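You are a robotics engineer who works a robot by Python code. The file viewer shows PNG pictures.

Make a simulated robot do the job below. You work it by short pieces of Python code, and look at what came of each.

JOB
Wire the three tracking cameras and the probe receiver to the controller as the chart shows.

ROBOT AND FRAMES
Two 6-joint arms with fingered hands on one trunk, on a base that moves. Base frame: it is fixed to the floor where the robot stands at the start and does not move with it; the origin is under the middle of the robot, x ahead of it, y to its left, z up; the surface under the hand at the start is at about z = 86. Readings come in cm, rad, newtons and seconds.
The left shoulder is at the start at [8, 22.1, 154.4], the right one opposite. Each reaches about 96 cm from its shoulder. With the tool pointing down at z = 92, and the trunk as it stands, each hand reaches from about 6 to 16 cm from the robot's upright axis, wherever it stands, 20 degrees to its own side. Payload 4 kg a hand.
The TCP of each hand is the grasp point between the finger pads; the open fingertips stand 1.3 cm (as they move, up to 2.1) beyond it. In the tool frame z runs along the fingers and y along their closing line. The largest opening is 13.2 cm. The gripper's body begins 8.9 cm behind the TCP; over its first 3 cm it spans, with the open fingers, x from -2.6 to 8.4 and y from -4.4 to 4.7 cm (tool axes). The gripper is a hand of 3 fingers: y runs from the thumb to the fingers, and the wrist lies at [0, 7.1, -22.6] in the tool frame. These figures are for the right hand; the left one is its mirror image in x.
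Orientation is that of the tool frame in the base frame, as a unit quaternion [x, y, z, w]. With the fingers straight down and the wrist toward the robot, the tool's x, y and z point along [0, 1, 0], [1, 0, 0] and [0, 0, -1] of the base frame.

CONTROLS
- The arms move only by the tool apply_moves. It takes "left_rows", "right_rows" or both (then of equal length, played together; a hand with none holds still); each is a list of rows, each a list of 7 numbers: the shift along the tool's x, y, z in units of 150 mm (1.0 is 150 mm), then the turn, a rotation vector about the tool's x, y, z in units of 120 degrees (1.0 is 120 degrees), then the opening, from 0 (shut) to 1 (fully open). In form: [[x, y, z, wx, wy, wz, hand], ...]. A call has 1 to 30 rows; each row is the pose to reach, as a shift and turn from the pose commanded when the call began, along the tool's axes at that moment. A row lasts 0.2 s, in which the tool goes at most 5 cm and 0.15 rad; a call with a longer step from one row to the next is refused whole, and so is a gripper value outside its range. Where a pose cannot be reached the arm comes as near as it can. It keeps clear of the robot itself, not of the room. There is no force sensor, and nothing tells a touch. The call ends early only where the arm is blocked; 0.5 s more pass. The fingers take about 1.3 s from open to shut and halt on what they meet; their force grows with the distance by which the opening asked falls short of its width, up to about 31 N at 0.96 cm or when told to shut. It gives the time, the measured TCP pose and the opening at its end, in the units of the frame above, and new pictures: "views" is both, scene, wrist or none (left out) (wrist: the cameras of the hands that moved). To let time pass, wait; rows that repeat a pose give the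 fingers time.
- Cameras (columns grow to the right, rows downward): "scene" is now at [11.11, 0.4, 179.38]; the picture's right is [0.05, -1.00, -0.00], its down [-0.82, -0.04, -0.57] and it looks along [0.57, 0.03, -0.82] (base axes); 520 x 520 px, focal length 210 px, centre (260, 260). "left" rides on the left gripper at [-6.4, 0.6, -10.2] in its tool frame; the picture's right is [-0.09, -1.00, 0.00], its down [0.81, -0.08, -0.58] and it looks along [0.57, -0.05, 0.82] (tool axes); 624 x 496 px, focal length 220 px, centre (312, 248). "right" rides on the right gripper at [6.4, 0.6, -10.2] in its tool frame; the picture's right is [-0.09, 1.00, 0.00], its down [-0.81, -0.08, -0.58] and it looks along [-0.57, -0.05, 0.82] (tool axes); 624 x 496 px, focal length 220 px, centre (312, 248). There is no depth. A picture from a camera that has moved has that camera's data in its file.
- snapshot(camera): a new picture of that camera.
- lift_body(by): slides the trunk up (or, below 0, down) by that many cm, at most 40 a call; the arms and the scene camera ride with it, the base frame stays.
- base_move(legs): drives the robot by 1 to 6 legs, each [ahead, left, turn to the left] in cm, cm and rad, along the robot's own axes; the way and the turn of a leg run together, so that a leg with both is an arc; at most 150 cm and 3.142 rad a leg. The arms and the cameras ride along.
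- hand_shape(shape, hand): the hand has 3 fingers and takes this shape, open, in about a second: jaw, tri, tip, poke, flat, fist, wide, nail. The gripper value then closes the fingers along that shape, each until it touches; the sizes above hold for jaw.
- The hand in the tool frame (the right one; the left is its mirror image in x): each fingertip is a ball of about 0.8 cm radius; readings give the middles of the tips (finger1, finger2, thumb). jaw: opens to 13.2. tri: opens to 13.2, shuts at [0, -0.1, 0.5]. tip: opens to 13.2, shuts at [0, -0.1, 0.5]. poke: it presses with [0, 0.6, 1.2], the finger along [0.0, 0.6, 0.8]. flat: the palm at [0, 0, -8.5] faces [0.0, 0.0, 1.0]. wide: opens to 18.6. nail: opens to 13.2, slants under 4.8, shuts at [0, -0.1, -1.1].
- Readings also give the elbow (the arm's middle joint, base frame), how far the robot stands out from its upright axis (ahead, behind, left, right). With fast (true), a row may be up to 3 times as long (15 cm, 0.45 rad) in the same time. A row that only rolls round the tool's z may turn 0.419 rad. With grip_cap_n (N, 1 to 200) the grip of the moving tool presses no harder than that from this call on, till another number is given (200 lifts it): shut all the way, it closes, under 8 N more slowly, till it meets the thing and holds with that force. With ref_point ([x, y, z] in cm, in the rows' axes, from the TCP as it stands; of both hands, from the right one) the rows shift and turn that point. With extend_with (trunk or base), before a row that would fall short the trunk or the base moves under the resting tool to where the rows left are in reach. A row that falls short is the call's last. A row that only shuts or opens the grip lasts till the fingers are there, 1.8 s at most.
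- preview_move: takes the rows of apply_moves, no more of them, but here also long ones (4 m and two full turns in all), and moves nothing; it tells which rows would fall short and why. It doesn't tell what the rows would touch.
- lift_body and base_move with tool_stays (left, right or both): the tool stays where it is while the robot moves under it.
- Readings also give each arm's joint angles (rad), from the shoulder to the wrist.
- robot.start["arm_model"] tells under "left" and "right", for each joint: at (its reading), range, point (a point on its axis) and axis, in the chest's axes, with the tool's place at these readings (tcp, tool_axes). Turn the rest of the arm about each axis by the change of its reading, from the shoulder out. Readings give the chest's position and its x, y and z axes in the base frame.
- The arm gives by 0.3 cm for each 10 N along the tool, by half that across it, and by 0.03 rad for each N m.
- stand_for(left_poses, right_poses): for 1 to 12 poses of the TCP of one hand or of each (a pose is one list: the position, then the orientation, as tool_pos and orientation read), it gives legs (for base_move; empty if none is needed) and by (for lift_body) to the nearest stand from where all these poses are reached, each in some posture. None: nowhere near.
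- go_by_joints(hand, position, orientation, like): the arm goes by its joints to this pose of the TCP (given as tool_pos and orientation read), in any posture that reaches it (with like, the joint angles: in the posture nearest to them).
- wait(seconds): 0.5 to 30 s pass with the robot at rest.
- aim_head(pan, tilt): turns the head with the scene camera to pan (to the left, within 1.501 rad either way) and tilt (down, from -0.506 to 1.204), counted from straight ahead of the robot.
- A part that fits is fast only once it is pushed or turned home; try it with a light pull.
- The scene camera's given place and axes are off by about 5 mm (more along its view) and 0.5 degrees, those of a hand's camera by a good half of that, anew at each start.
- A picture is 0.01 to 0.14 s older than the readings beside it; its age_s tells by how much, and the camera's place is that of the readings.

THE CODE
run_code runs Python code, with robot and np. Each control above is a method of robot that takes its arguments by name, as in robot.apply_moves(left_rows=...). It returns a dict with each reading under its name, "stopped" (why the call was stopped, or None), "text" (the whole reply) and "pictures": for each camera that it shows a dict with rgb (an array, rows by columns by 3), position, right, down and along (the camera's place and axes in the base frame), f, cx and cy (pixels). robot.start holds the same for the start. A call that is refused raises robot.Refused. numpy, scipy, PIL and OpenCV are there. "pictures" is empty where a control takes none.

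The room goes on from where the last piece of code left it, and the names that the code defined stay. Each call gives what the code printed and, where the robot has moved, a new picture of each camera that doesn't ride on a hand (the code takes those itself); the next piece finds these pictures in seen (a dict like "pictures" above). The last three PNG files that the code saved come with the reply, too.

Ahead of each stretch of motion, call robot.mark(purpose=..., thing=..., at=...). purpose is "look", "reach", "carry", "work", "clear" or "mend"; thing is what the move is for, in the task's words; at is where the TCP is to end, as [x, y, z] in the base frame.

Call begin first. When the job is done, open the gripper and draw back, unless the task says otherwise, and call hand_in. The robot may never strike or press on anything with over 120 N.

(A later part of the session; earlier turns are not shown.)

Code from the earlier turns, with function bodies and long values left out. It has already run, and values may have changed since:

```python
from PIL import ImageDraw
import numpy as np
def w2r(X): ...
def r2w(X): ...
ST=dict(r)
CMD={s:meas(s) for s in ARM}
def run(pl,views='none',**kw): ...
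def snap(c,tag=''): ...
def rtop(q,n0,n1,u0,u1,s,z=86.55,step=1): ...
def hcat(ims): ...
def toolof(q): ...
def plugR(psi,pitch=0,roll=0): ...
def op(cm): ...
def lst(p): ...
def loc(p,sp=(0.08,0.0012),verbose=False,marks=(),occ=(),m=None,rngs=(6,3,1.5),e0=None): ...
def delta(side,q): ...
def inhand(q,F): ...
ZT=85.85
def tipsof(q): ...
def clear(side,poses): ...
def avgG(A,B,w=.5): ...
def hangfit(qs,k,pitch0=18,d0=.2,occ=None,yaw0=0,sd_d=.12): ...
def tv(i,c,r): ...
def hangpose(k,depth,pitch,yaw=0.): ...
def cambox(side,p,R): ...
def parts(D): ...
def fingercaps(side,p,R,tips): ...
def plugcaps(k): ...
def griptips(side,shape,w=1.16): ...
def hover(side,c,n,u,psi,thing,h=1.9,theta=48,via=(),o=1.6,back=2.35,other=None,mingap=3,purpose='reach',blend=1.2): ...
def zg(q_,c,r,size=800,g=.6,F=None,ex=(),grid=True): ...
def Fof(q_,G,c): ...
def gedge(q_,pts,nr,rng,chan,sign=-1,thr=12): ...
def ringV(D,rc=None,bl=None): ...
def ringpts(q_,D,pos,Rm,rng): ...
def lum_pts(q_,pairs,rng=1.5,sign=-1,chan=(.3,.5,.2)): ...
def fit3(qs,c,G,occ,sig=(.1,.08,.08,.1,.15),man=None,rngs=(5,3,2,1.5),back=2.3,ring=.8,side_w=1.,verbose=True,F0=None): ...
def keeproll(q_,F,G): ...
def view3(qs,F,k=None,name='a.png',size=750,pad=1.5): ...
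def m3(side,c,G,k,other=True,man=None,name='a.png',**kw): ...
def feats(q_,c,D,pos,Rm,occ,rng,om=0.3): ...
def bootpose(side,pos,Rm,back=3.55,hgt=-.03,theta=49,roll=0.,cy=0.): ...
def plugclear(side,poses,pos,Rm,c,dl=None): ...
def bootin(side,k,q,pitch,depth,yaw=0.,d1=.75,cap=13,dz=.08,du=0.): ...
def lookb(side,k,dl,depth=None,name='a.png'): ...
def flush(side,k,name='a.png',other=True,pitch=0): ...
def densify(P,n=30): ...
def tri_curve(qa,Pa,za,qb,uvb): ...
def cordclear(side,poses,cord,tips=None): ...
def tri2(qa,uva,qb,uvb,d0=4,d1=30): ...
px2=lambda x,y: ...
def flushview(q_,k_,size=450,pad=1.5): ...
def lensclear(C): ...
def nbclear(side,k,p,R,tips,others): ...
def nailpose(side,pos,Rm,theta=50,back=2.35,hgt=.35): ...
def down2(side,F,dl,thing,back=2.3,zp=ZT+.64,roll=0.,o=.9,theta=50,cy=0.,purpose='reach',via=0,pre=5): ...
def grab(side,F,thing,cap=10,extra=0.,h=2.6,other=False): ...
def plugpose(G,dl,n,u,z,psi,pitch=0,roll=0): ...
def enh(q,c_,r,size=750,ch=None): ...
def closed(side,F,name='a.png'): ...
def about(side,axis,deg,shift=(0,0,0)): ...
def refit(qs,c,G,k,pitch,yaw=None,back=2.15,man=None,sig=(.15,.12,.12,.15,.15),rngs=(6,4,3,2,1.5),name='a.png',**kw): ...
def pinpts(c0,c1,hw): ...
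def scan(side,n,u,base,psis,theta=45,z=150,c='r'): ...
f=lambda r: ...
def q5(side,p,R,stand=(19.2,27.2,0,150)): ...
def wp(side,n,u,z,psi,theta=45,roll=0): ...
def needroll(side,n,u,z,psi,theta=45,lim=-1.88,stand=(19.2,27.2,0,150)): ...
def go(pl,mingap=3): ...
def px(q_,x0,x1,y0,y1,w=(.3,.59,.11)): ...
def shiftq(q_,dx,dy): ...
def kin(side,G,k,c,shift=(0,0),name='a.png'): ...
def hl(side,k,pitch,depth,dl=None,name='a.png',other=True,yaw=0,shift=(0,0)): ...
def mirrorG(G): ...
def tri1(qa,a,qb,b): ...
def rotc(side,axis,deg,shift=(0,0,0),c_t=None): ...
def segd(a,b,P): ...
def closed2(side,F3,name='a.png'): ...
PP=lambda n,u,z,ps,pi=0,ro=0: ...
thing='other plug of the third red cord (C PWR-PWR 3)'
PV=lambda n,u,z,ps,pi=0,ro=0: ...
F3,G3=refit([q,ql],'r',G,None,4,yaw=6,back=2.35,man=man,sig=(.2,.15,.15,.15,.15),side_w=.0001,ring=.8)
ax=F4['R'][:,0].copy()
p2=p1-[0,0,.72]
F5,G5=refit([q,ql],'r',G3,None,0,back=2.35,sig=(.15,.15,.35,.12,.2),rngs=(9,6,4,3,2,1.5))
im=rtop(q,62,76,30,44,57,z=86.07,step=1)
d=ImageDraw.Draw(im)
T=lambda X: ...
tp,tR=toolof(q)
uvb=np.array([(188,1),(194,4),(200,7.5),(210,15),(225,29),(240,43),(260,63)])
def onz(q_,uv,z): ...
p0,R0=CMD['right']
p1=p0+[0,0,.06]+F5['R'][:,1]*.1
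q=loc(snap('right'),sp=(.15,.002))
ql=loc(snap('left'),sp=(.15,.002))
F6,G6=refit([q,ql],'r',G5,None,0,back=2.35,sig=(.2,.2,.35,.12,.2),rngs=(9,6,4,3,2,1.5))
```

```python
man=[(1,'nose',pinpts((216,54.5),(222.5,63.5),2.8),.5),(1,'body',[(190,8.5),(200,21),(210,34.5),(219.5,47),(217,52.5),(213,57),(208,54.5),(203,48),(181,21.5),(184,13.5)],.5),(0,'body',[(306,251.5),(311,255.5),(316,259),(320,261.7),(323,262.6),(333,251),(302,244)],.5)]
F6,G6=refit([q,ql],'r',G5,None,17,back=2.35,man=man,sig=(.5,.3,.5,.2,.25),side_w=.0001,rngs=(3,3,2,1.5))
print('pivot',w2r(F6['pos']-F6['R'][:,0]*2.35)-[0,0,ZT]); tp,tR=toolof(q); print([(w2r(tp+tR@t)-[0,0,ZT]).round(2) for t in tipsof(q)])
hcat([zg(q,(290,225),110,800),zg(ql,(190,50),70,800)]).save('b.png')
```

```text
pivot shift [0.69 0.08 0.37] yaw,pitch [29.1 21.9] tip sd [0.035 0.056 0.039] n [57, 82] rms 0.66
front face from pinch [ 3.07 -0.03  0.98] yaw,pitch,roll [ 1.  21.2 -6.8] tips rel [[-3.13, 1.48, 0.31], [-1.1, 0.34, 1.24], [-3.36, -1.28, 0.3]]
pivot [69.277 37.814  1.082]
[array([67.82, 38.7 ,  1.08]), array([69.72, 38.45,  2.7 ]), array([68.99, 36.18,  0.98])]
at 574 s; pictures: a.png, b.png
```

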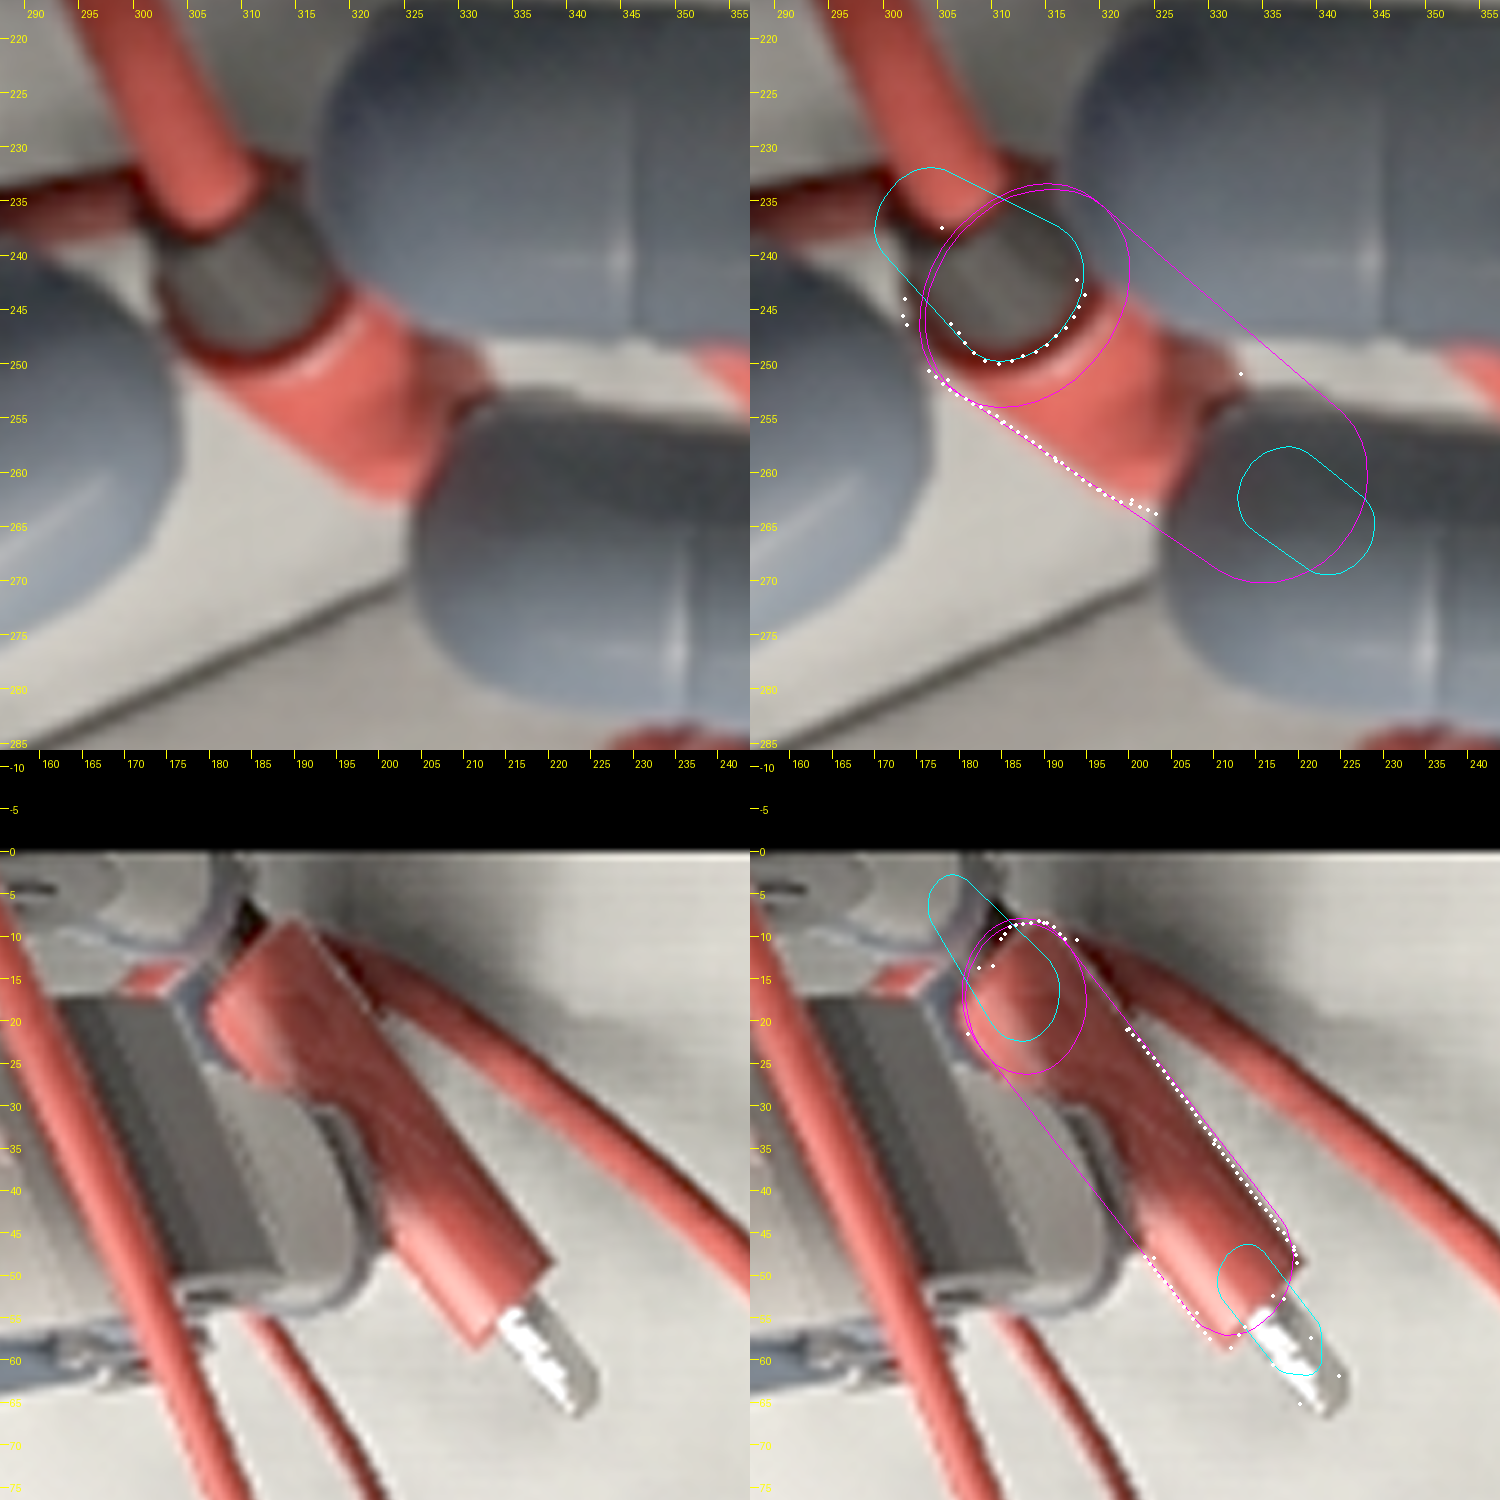

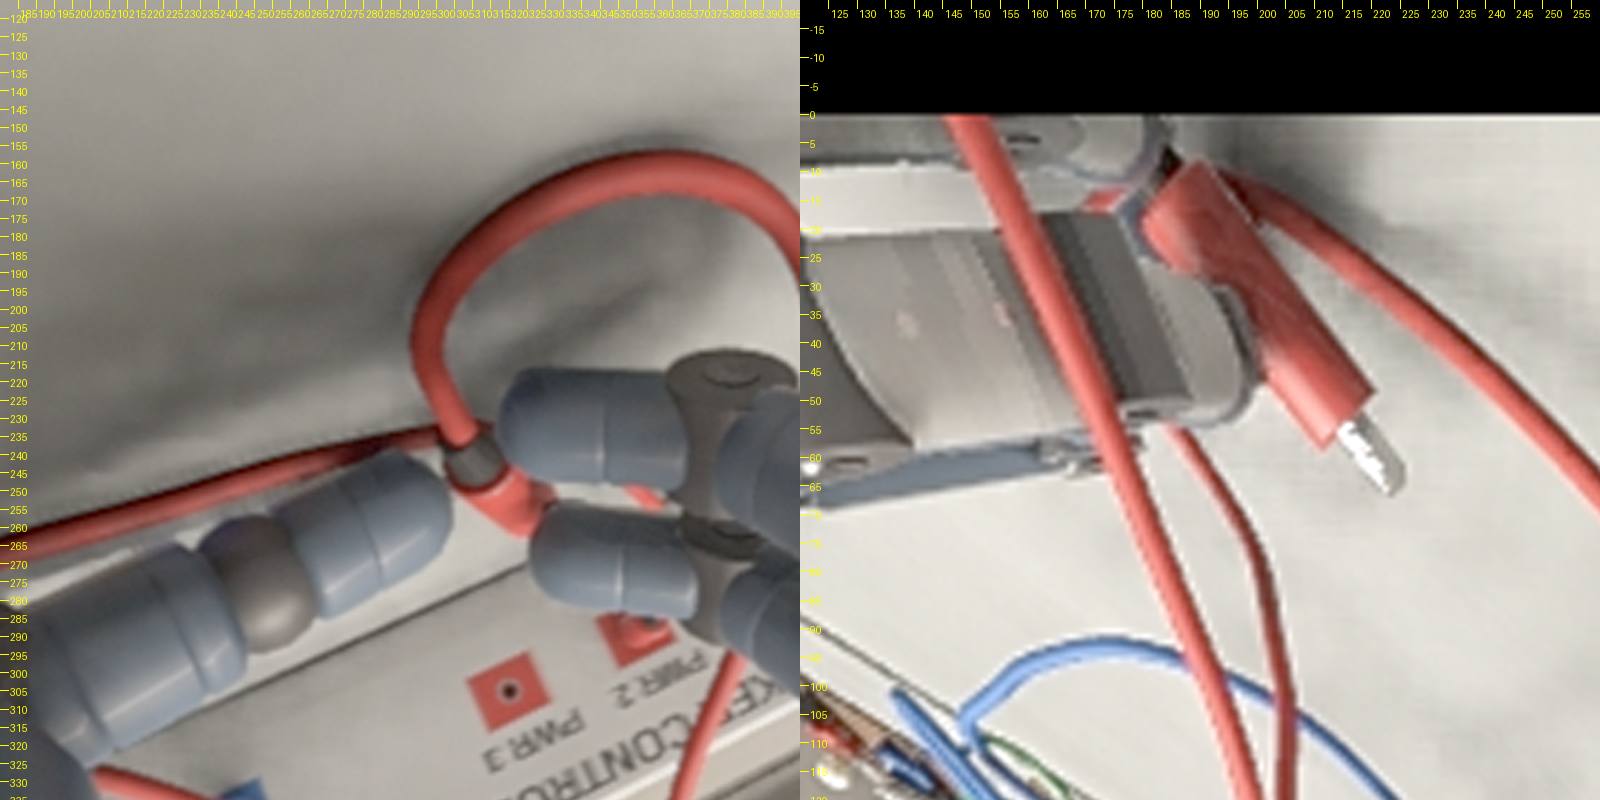

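```python
q=loc(snap('right'),sp=(.15,.002)); ql=loc(snap('left'),sp=(.15,.002)); print(ST['time_s'],ST['right_fingertips'])
hcat([zg(q,(310,240),45,800),zg(ql,(200,35),45,800)]).save('b.png')
```

```text
573.4 [[1.2, 1.23, -1.12], [-1.3, 1.36, -1.16], [0.0, -1.22, -1.32]]
at 574 s; pictures: b.png
```

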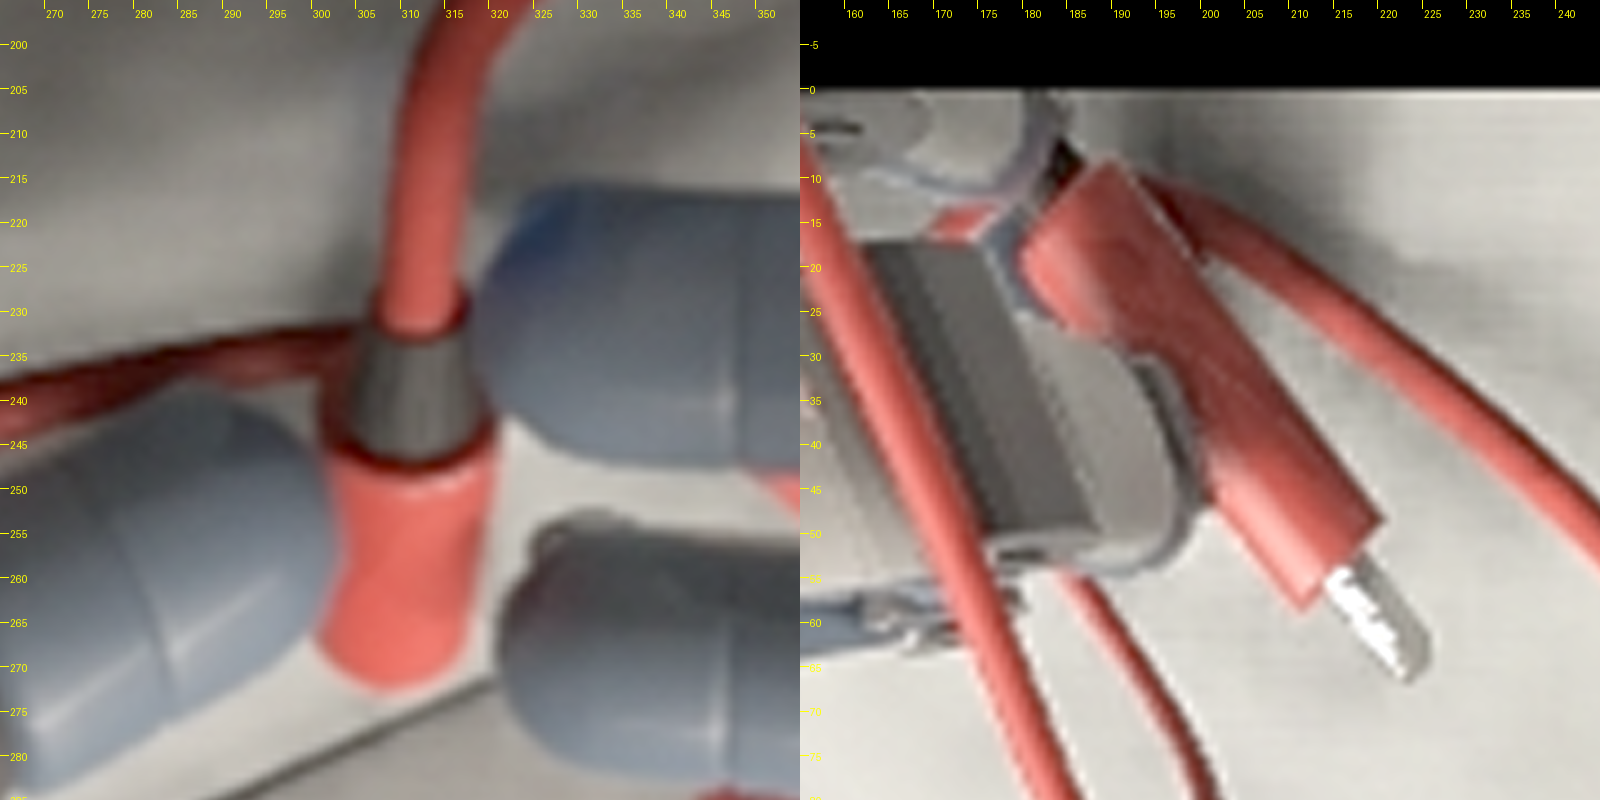

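```python
man=[(1,'nose',pinpts((216,54.5),(223,64),2.8),.5),(1,'body',[(190,8.5),(200,21),(210,34.5),(219.5,47),(217,52.5),(213,57),(208,54.5),(203,48),(181,21.5),(184,13.5)],.5),(0,'body',[(321.3,244),(320,253),(318.8,262),(316,269.5),(309,272.5),(302.5,269.5),(300.5,242)],.5)]
Rm=plugR(np.radians(-8),np.radians(18)); pos=r2w([71.5,37.2,87.7]); G0=inhand(q,dict(pos=pos,R=Rm))
F6,G6=refit([q,ql],'r',G0,None,18,back=2.35,man=man,sig=(.5,.4,.5,.25,.25),side_w=1,rngs=(3,3,2,1.5))
print('pivot',w2r(F6['pos']-F6['R'][:,0]*2.35)-[0,0,ZT],'front',w2r(F6['pos'])-[0,0,ZT]); tp,tR=toolof(q); print([(w2r(tp+tR@t)-[0,0,ZT]).round(2) for t in tipsof(q)])
hcat([zg(q,(330,215),110,800),rtop(q,62,76,30,44,57,z=86.07,step=1)]).save('b.png')
```

```text
pivot shift [-0.16 -0.   -0.13] yaw,pitch [-6.  11.4] tip sd [0.009 0.012 0.011] n [99, 92] rms 0.52
front face from pinch [ 2.47 -1.62  0.49] yaw,pitch,roll [-34.6  13.   -3.7] tips rel [[-3.71, 1.1, 0.46], [-1.52, 1.04, 1.66], [-2.35, -1.29, 0.08]]
pivot [69.128 37.511  0.994] front [71.419 37.27   1.46 ]
[array([67.82, 38.75,  1.17]), array([69.72, 38.5 ,  2.79]), array([68.98, 36.23,  1.08])]
at 574 s; pictures: a.png, b.png
```

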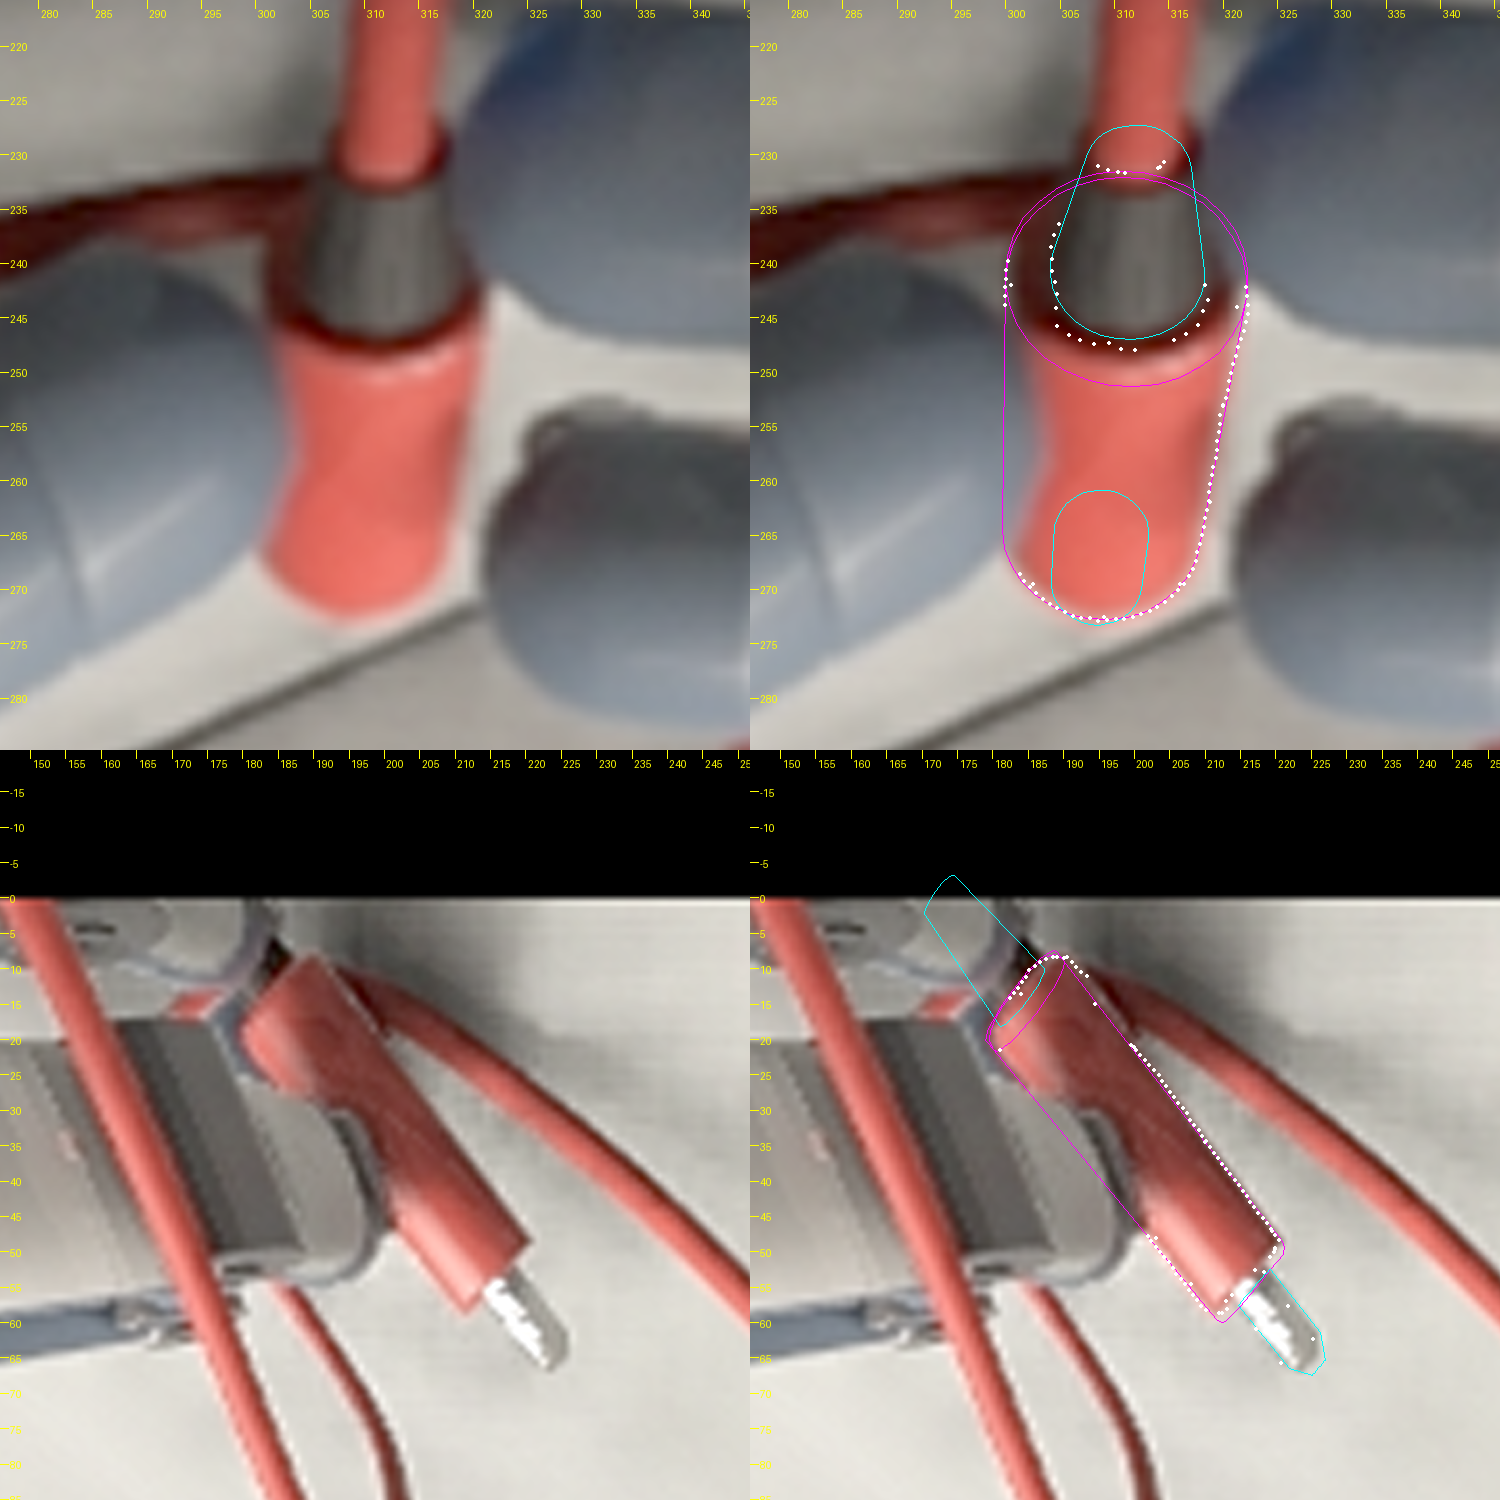

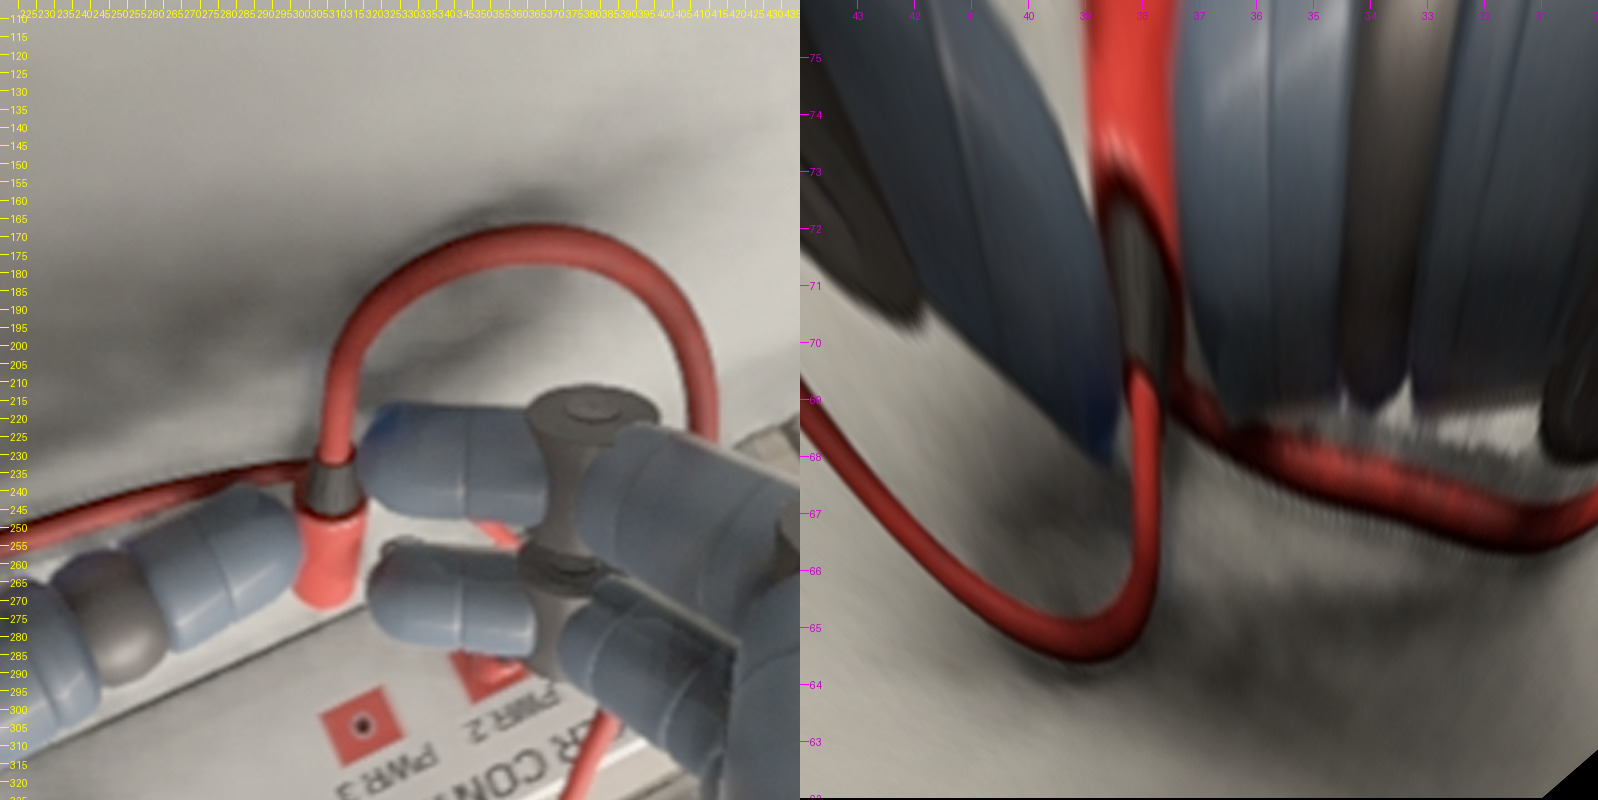

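```python
hd=plugR(np.radians(29))[:,0]; T=tipsof(q); axh=F6['R'][:,0].copy(); axh[2]=0
p1,R1=rotc('right',hd,-5,axh*.22+[0,0,.03],c_t=T[2])
C=fingercaps('right',p1+delta('right',q)[0],R1,ST['right_fingertips']); print((C[:,2]-C[:,3]-ZT).reshape(3,-1).min(1).round(2))
robot.mark(purpose='reach',thing=thing+': deeper grip',at=lst(p1))
run({'right':[(p1,R1,op(.75)),(p1,R1,0.),(p1,R1,0.)]},grip_cap_n=6)
snap('left'); q=loc(snap('right'),sp=(.15,.002)); ql=loc(snap('left'),sp=(.15,.002)); print(ST['right_fingertips'])
hcat([zg(q,(310,240),45,800),zg(ql,(200,35),45,800)]).save('b.png')
F7,G7=refit([q,ql],'r',G6,None,9,yaw=6,back=2.35,sig=(.3,.3,.3,.25,.25),side_w=1,rngs=(9,6,4,3,2,1.5))
```

```text
[0.1  1.81 0.24]
right t 575.3 rig [69.59 37.72 86.71] err [-0.05 -0.03  0.29] rot [ 0.14 -0.07 -0.04] open 0.41
[[1.21, 1.06, -1.09], [-1.18, 1.02, -0.9], [-0.05, -0.97, -1.15]]
pivot shift [ 0.04  0.04 -0.02] yaw,pitch [-4.3 10.1] tip sd [0.009 0.017 0.013] n [69, 73] rms 0.5
front face from pinch [ 2.57 -1.59  0.3 ] yaw,pitch,roll [-33.9   8.7  -3.8] tips rel [[-3.73, 0.95, 0.22], [-1.58, 0.88, 1.29], [-2.32, -1.04, 0.17]]
at 575 s; pictures: scene, b.png, a.png
```

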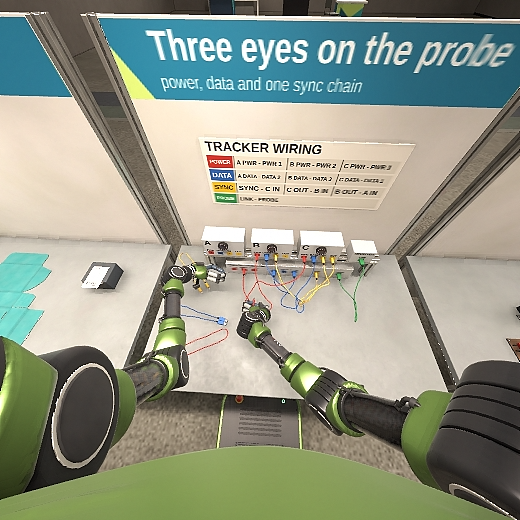

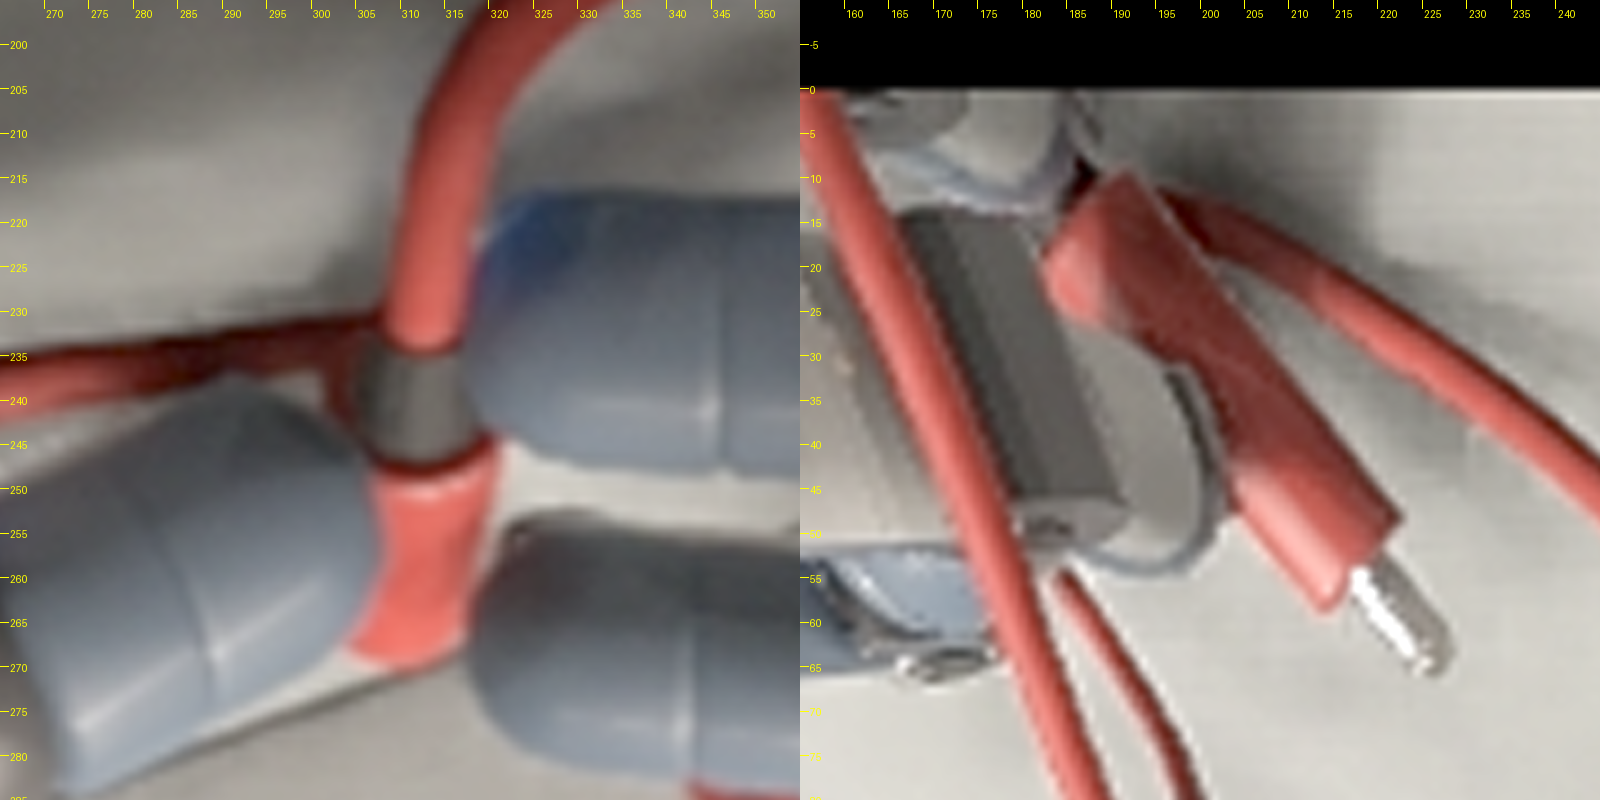

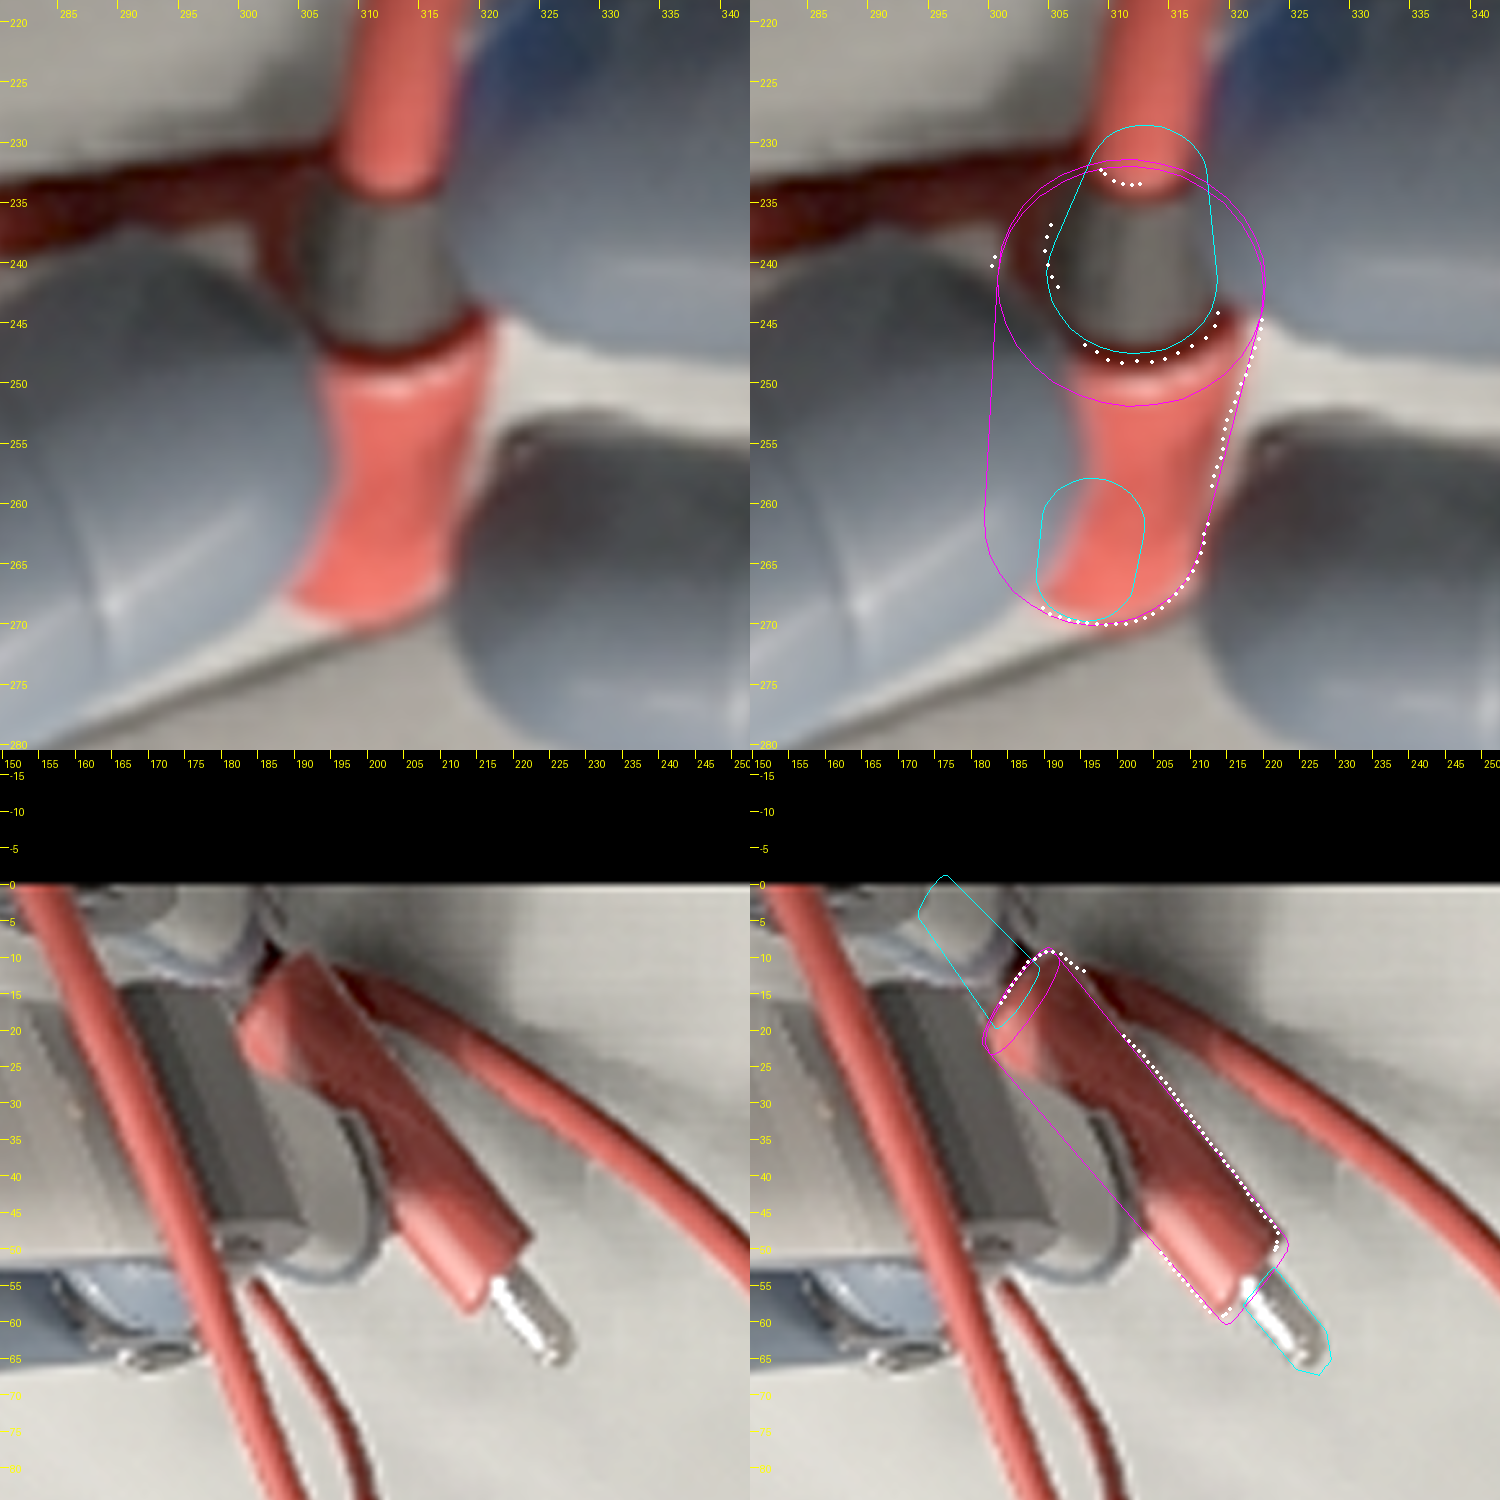

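```python
p0,R0=CMD['right']; p1=p0+[0,0,1.0]
robot.mark(purpose='carry',thing=thing+' to PWR 3',at=lst(p1))
run({'right':[(p0+[0,0,.4],R0,0.),(p1,R0,0.),(p1,R0,0.)]},grip_cap_n=8)
snap('left'); q=loc(snap('right'),sp=(.15,.002)); ql=loc(snap('left'),sp=(.15,.002)); print(ST['right_fingertips'])
hcat([zg(q,(310,240),45,800),zg(ql,(200,45),45,800)]).save('b.png')
F8,G8=refit([q,ql],'r',G7,None,7,yaw=0,back=2.35,sig=(.3,.3,.3,.25,.25),side_w=1,rngs=(9,6,4,3,2,1.5))
```

```text
right t 576.1 rig [69.59 37.32 87.21] err [-0.05 -0.42 -0.21] rot [ 0.14 -0.07 -0.04] open 0.12
[[1.2, 1.04, -1.16], [-1.23, 0.61, -1.21], [0.01, -0.75, -1.27]]
pivot shift [ 0.07  0.23 -0.25] yaw,pitch [10.2 10.1] tip sd [0.015 0.019 0.016] n [33, 82] rms 0.42
front face from pinch [ 3.   -0.9   0.06] yaw,pitch,roll [-19.4   8.9  -6.1] tips rel [[-3.55, 1.02, 0.48], [-1.62, 0.05, 1.67], [-2.74, -1.01, 0.61]]
at 576 s; pictures: scene, b.png, a.png
```

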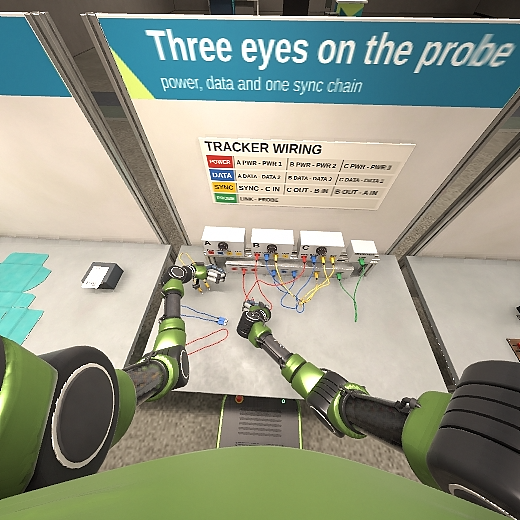

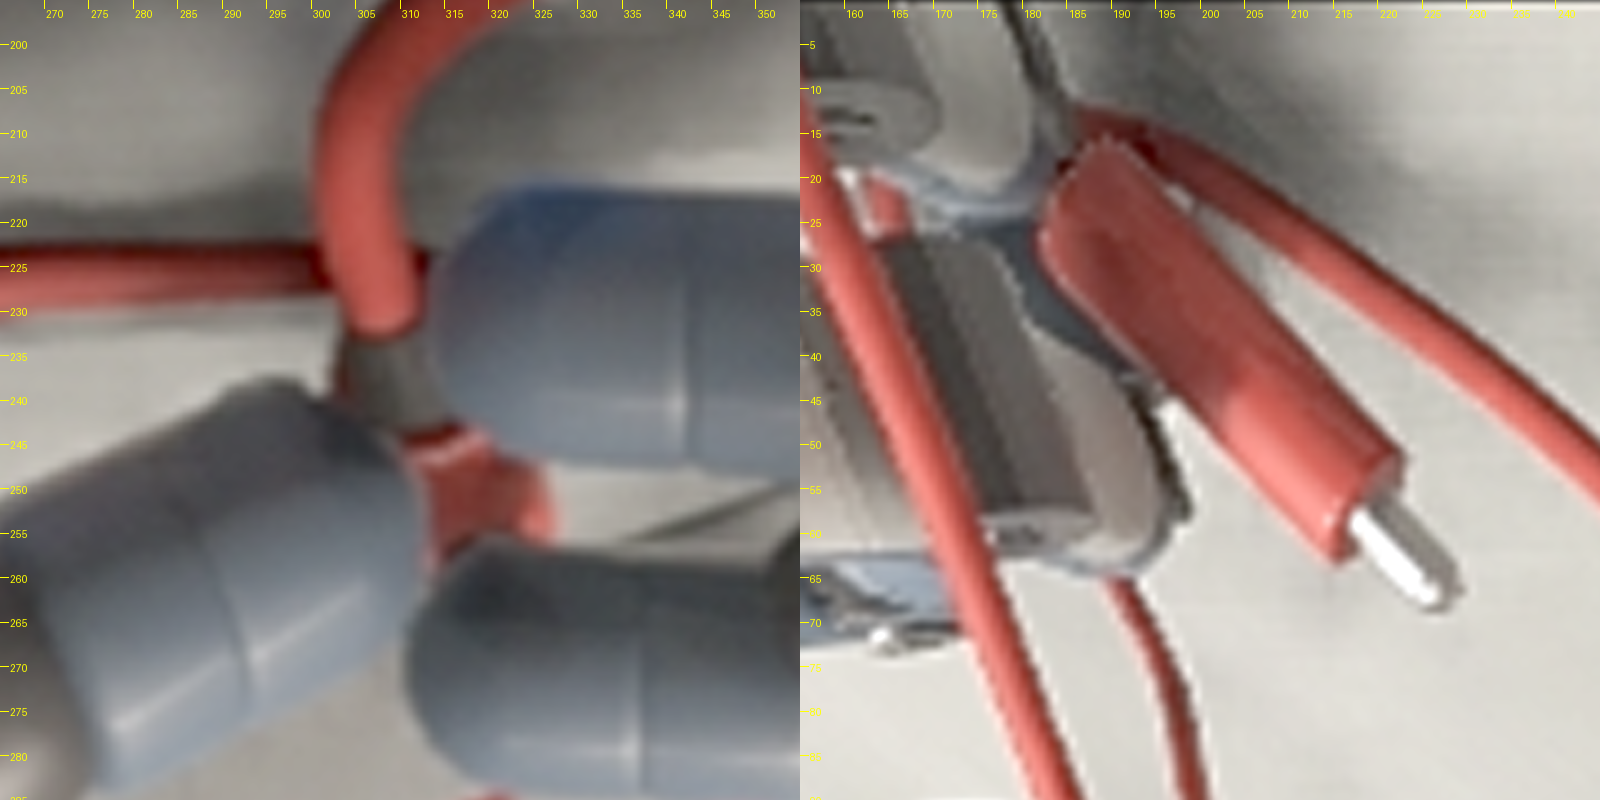

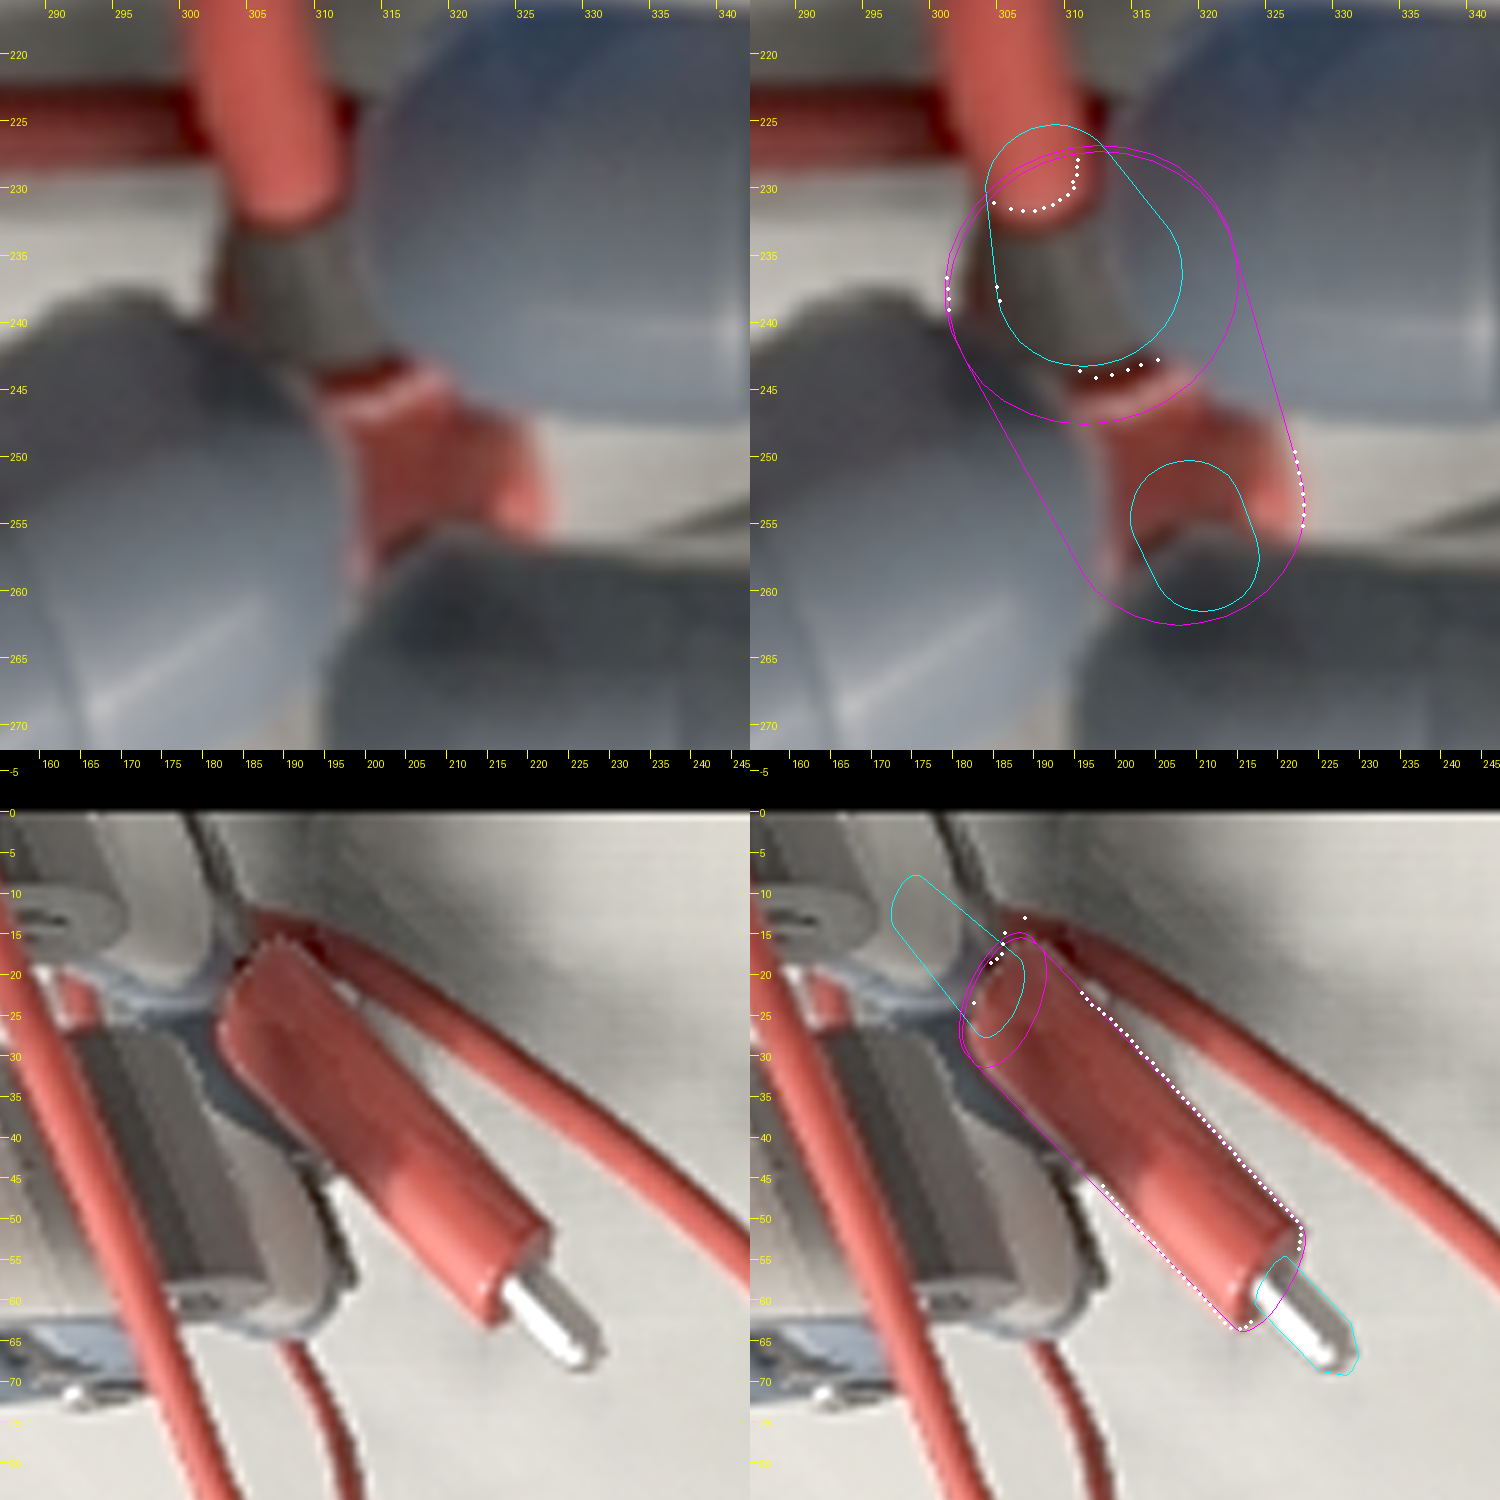

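```python
tp,tR=toolof(q); print([(w2r(tp+tR@t)-[0,0,ZT]).round(2) for t in tipsof(q)]); print('rear',w2r(F8['pos']-F8['R'][:,0]*2.9)-[0,0,ZT],'front',w2r(F8['pos'])-[0,0,ZT])
for z in (86.1,86.3,86.5):
    print(z,[w2r(onz(q,uv,z))[:2].round(2).tolist() for uv in [(270,226.3),(285,225.6),(300,225.2),(312,225)]],[w2r(onz(ql,uv,z))[:2].round(2).tolist() for uv in [(187,13.2),(193,15),(200,19),(210,26)]])
hcat([zg(q,(330,215),110,800),rtop(q,62,76,30,44,57,z=86.2,step=1)]).save('b.png')
```

```text
[array([68.  , 38.3 ,  1.61]), array([69.83, 37.65,  3.12]), array([69.12, 36.44,  1.87])]
rear [68.888 37.426  1.246] front [71.698 37.931  1.755]
86.1 [[68.18, 35.54], [68.74, 36.28], [69.42, 37.12], [70.05, 37.88]] [[68.56, 36.51], [69.0, 37.02], [69.52, 37.36], [70.27, 37.67]]
86.3 [[67.66, 35.54], [68.19, 36.25], [68.84, 37.04], [69.44, 37.77]] [[68.65, 36.99], [69.08, 37.49], [69.58, 37.82], [70.32, 38.13]]
86.5 [[67.14, 35.54], [67.64, 36.21], [68.26, 36.97], [68.83, 37.65]] [[68.73, 37.47], [69.15, 37.96], [69.64, 38.28], [70.37, 38.59]]
at 576 s; pictures: b.png
```

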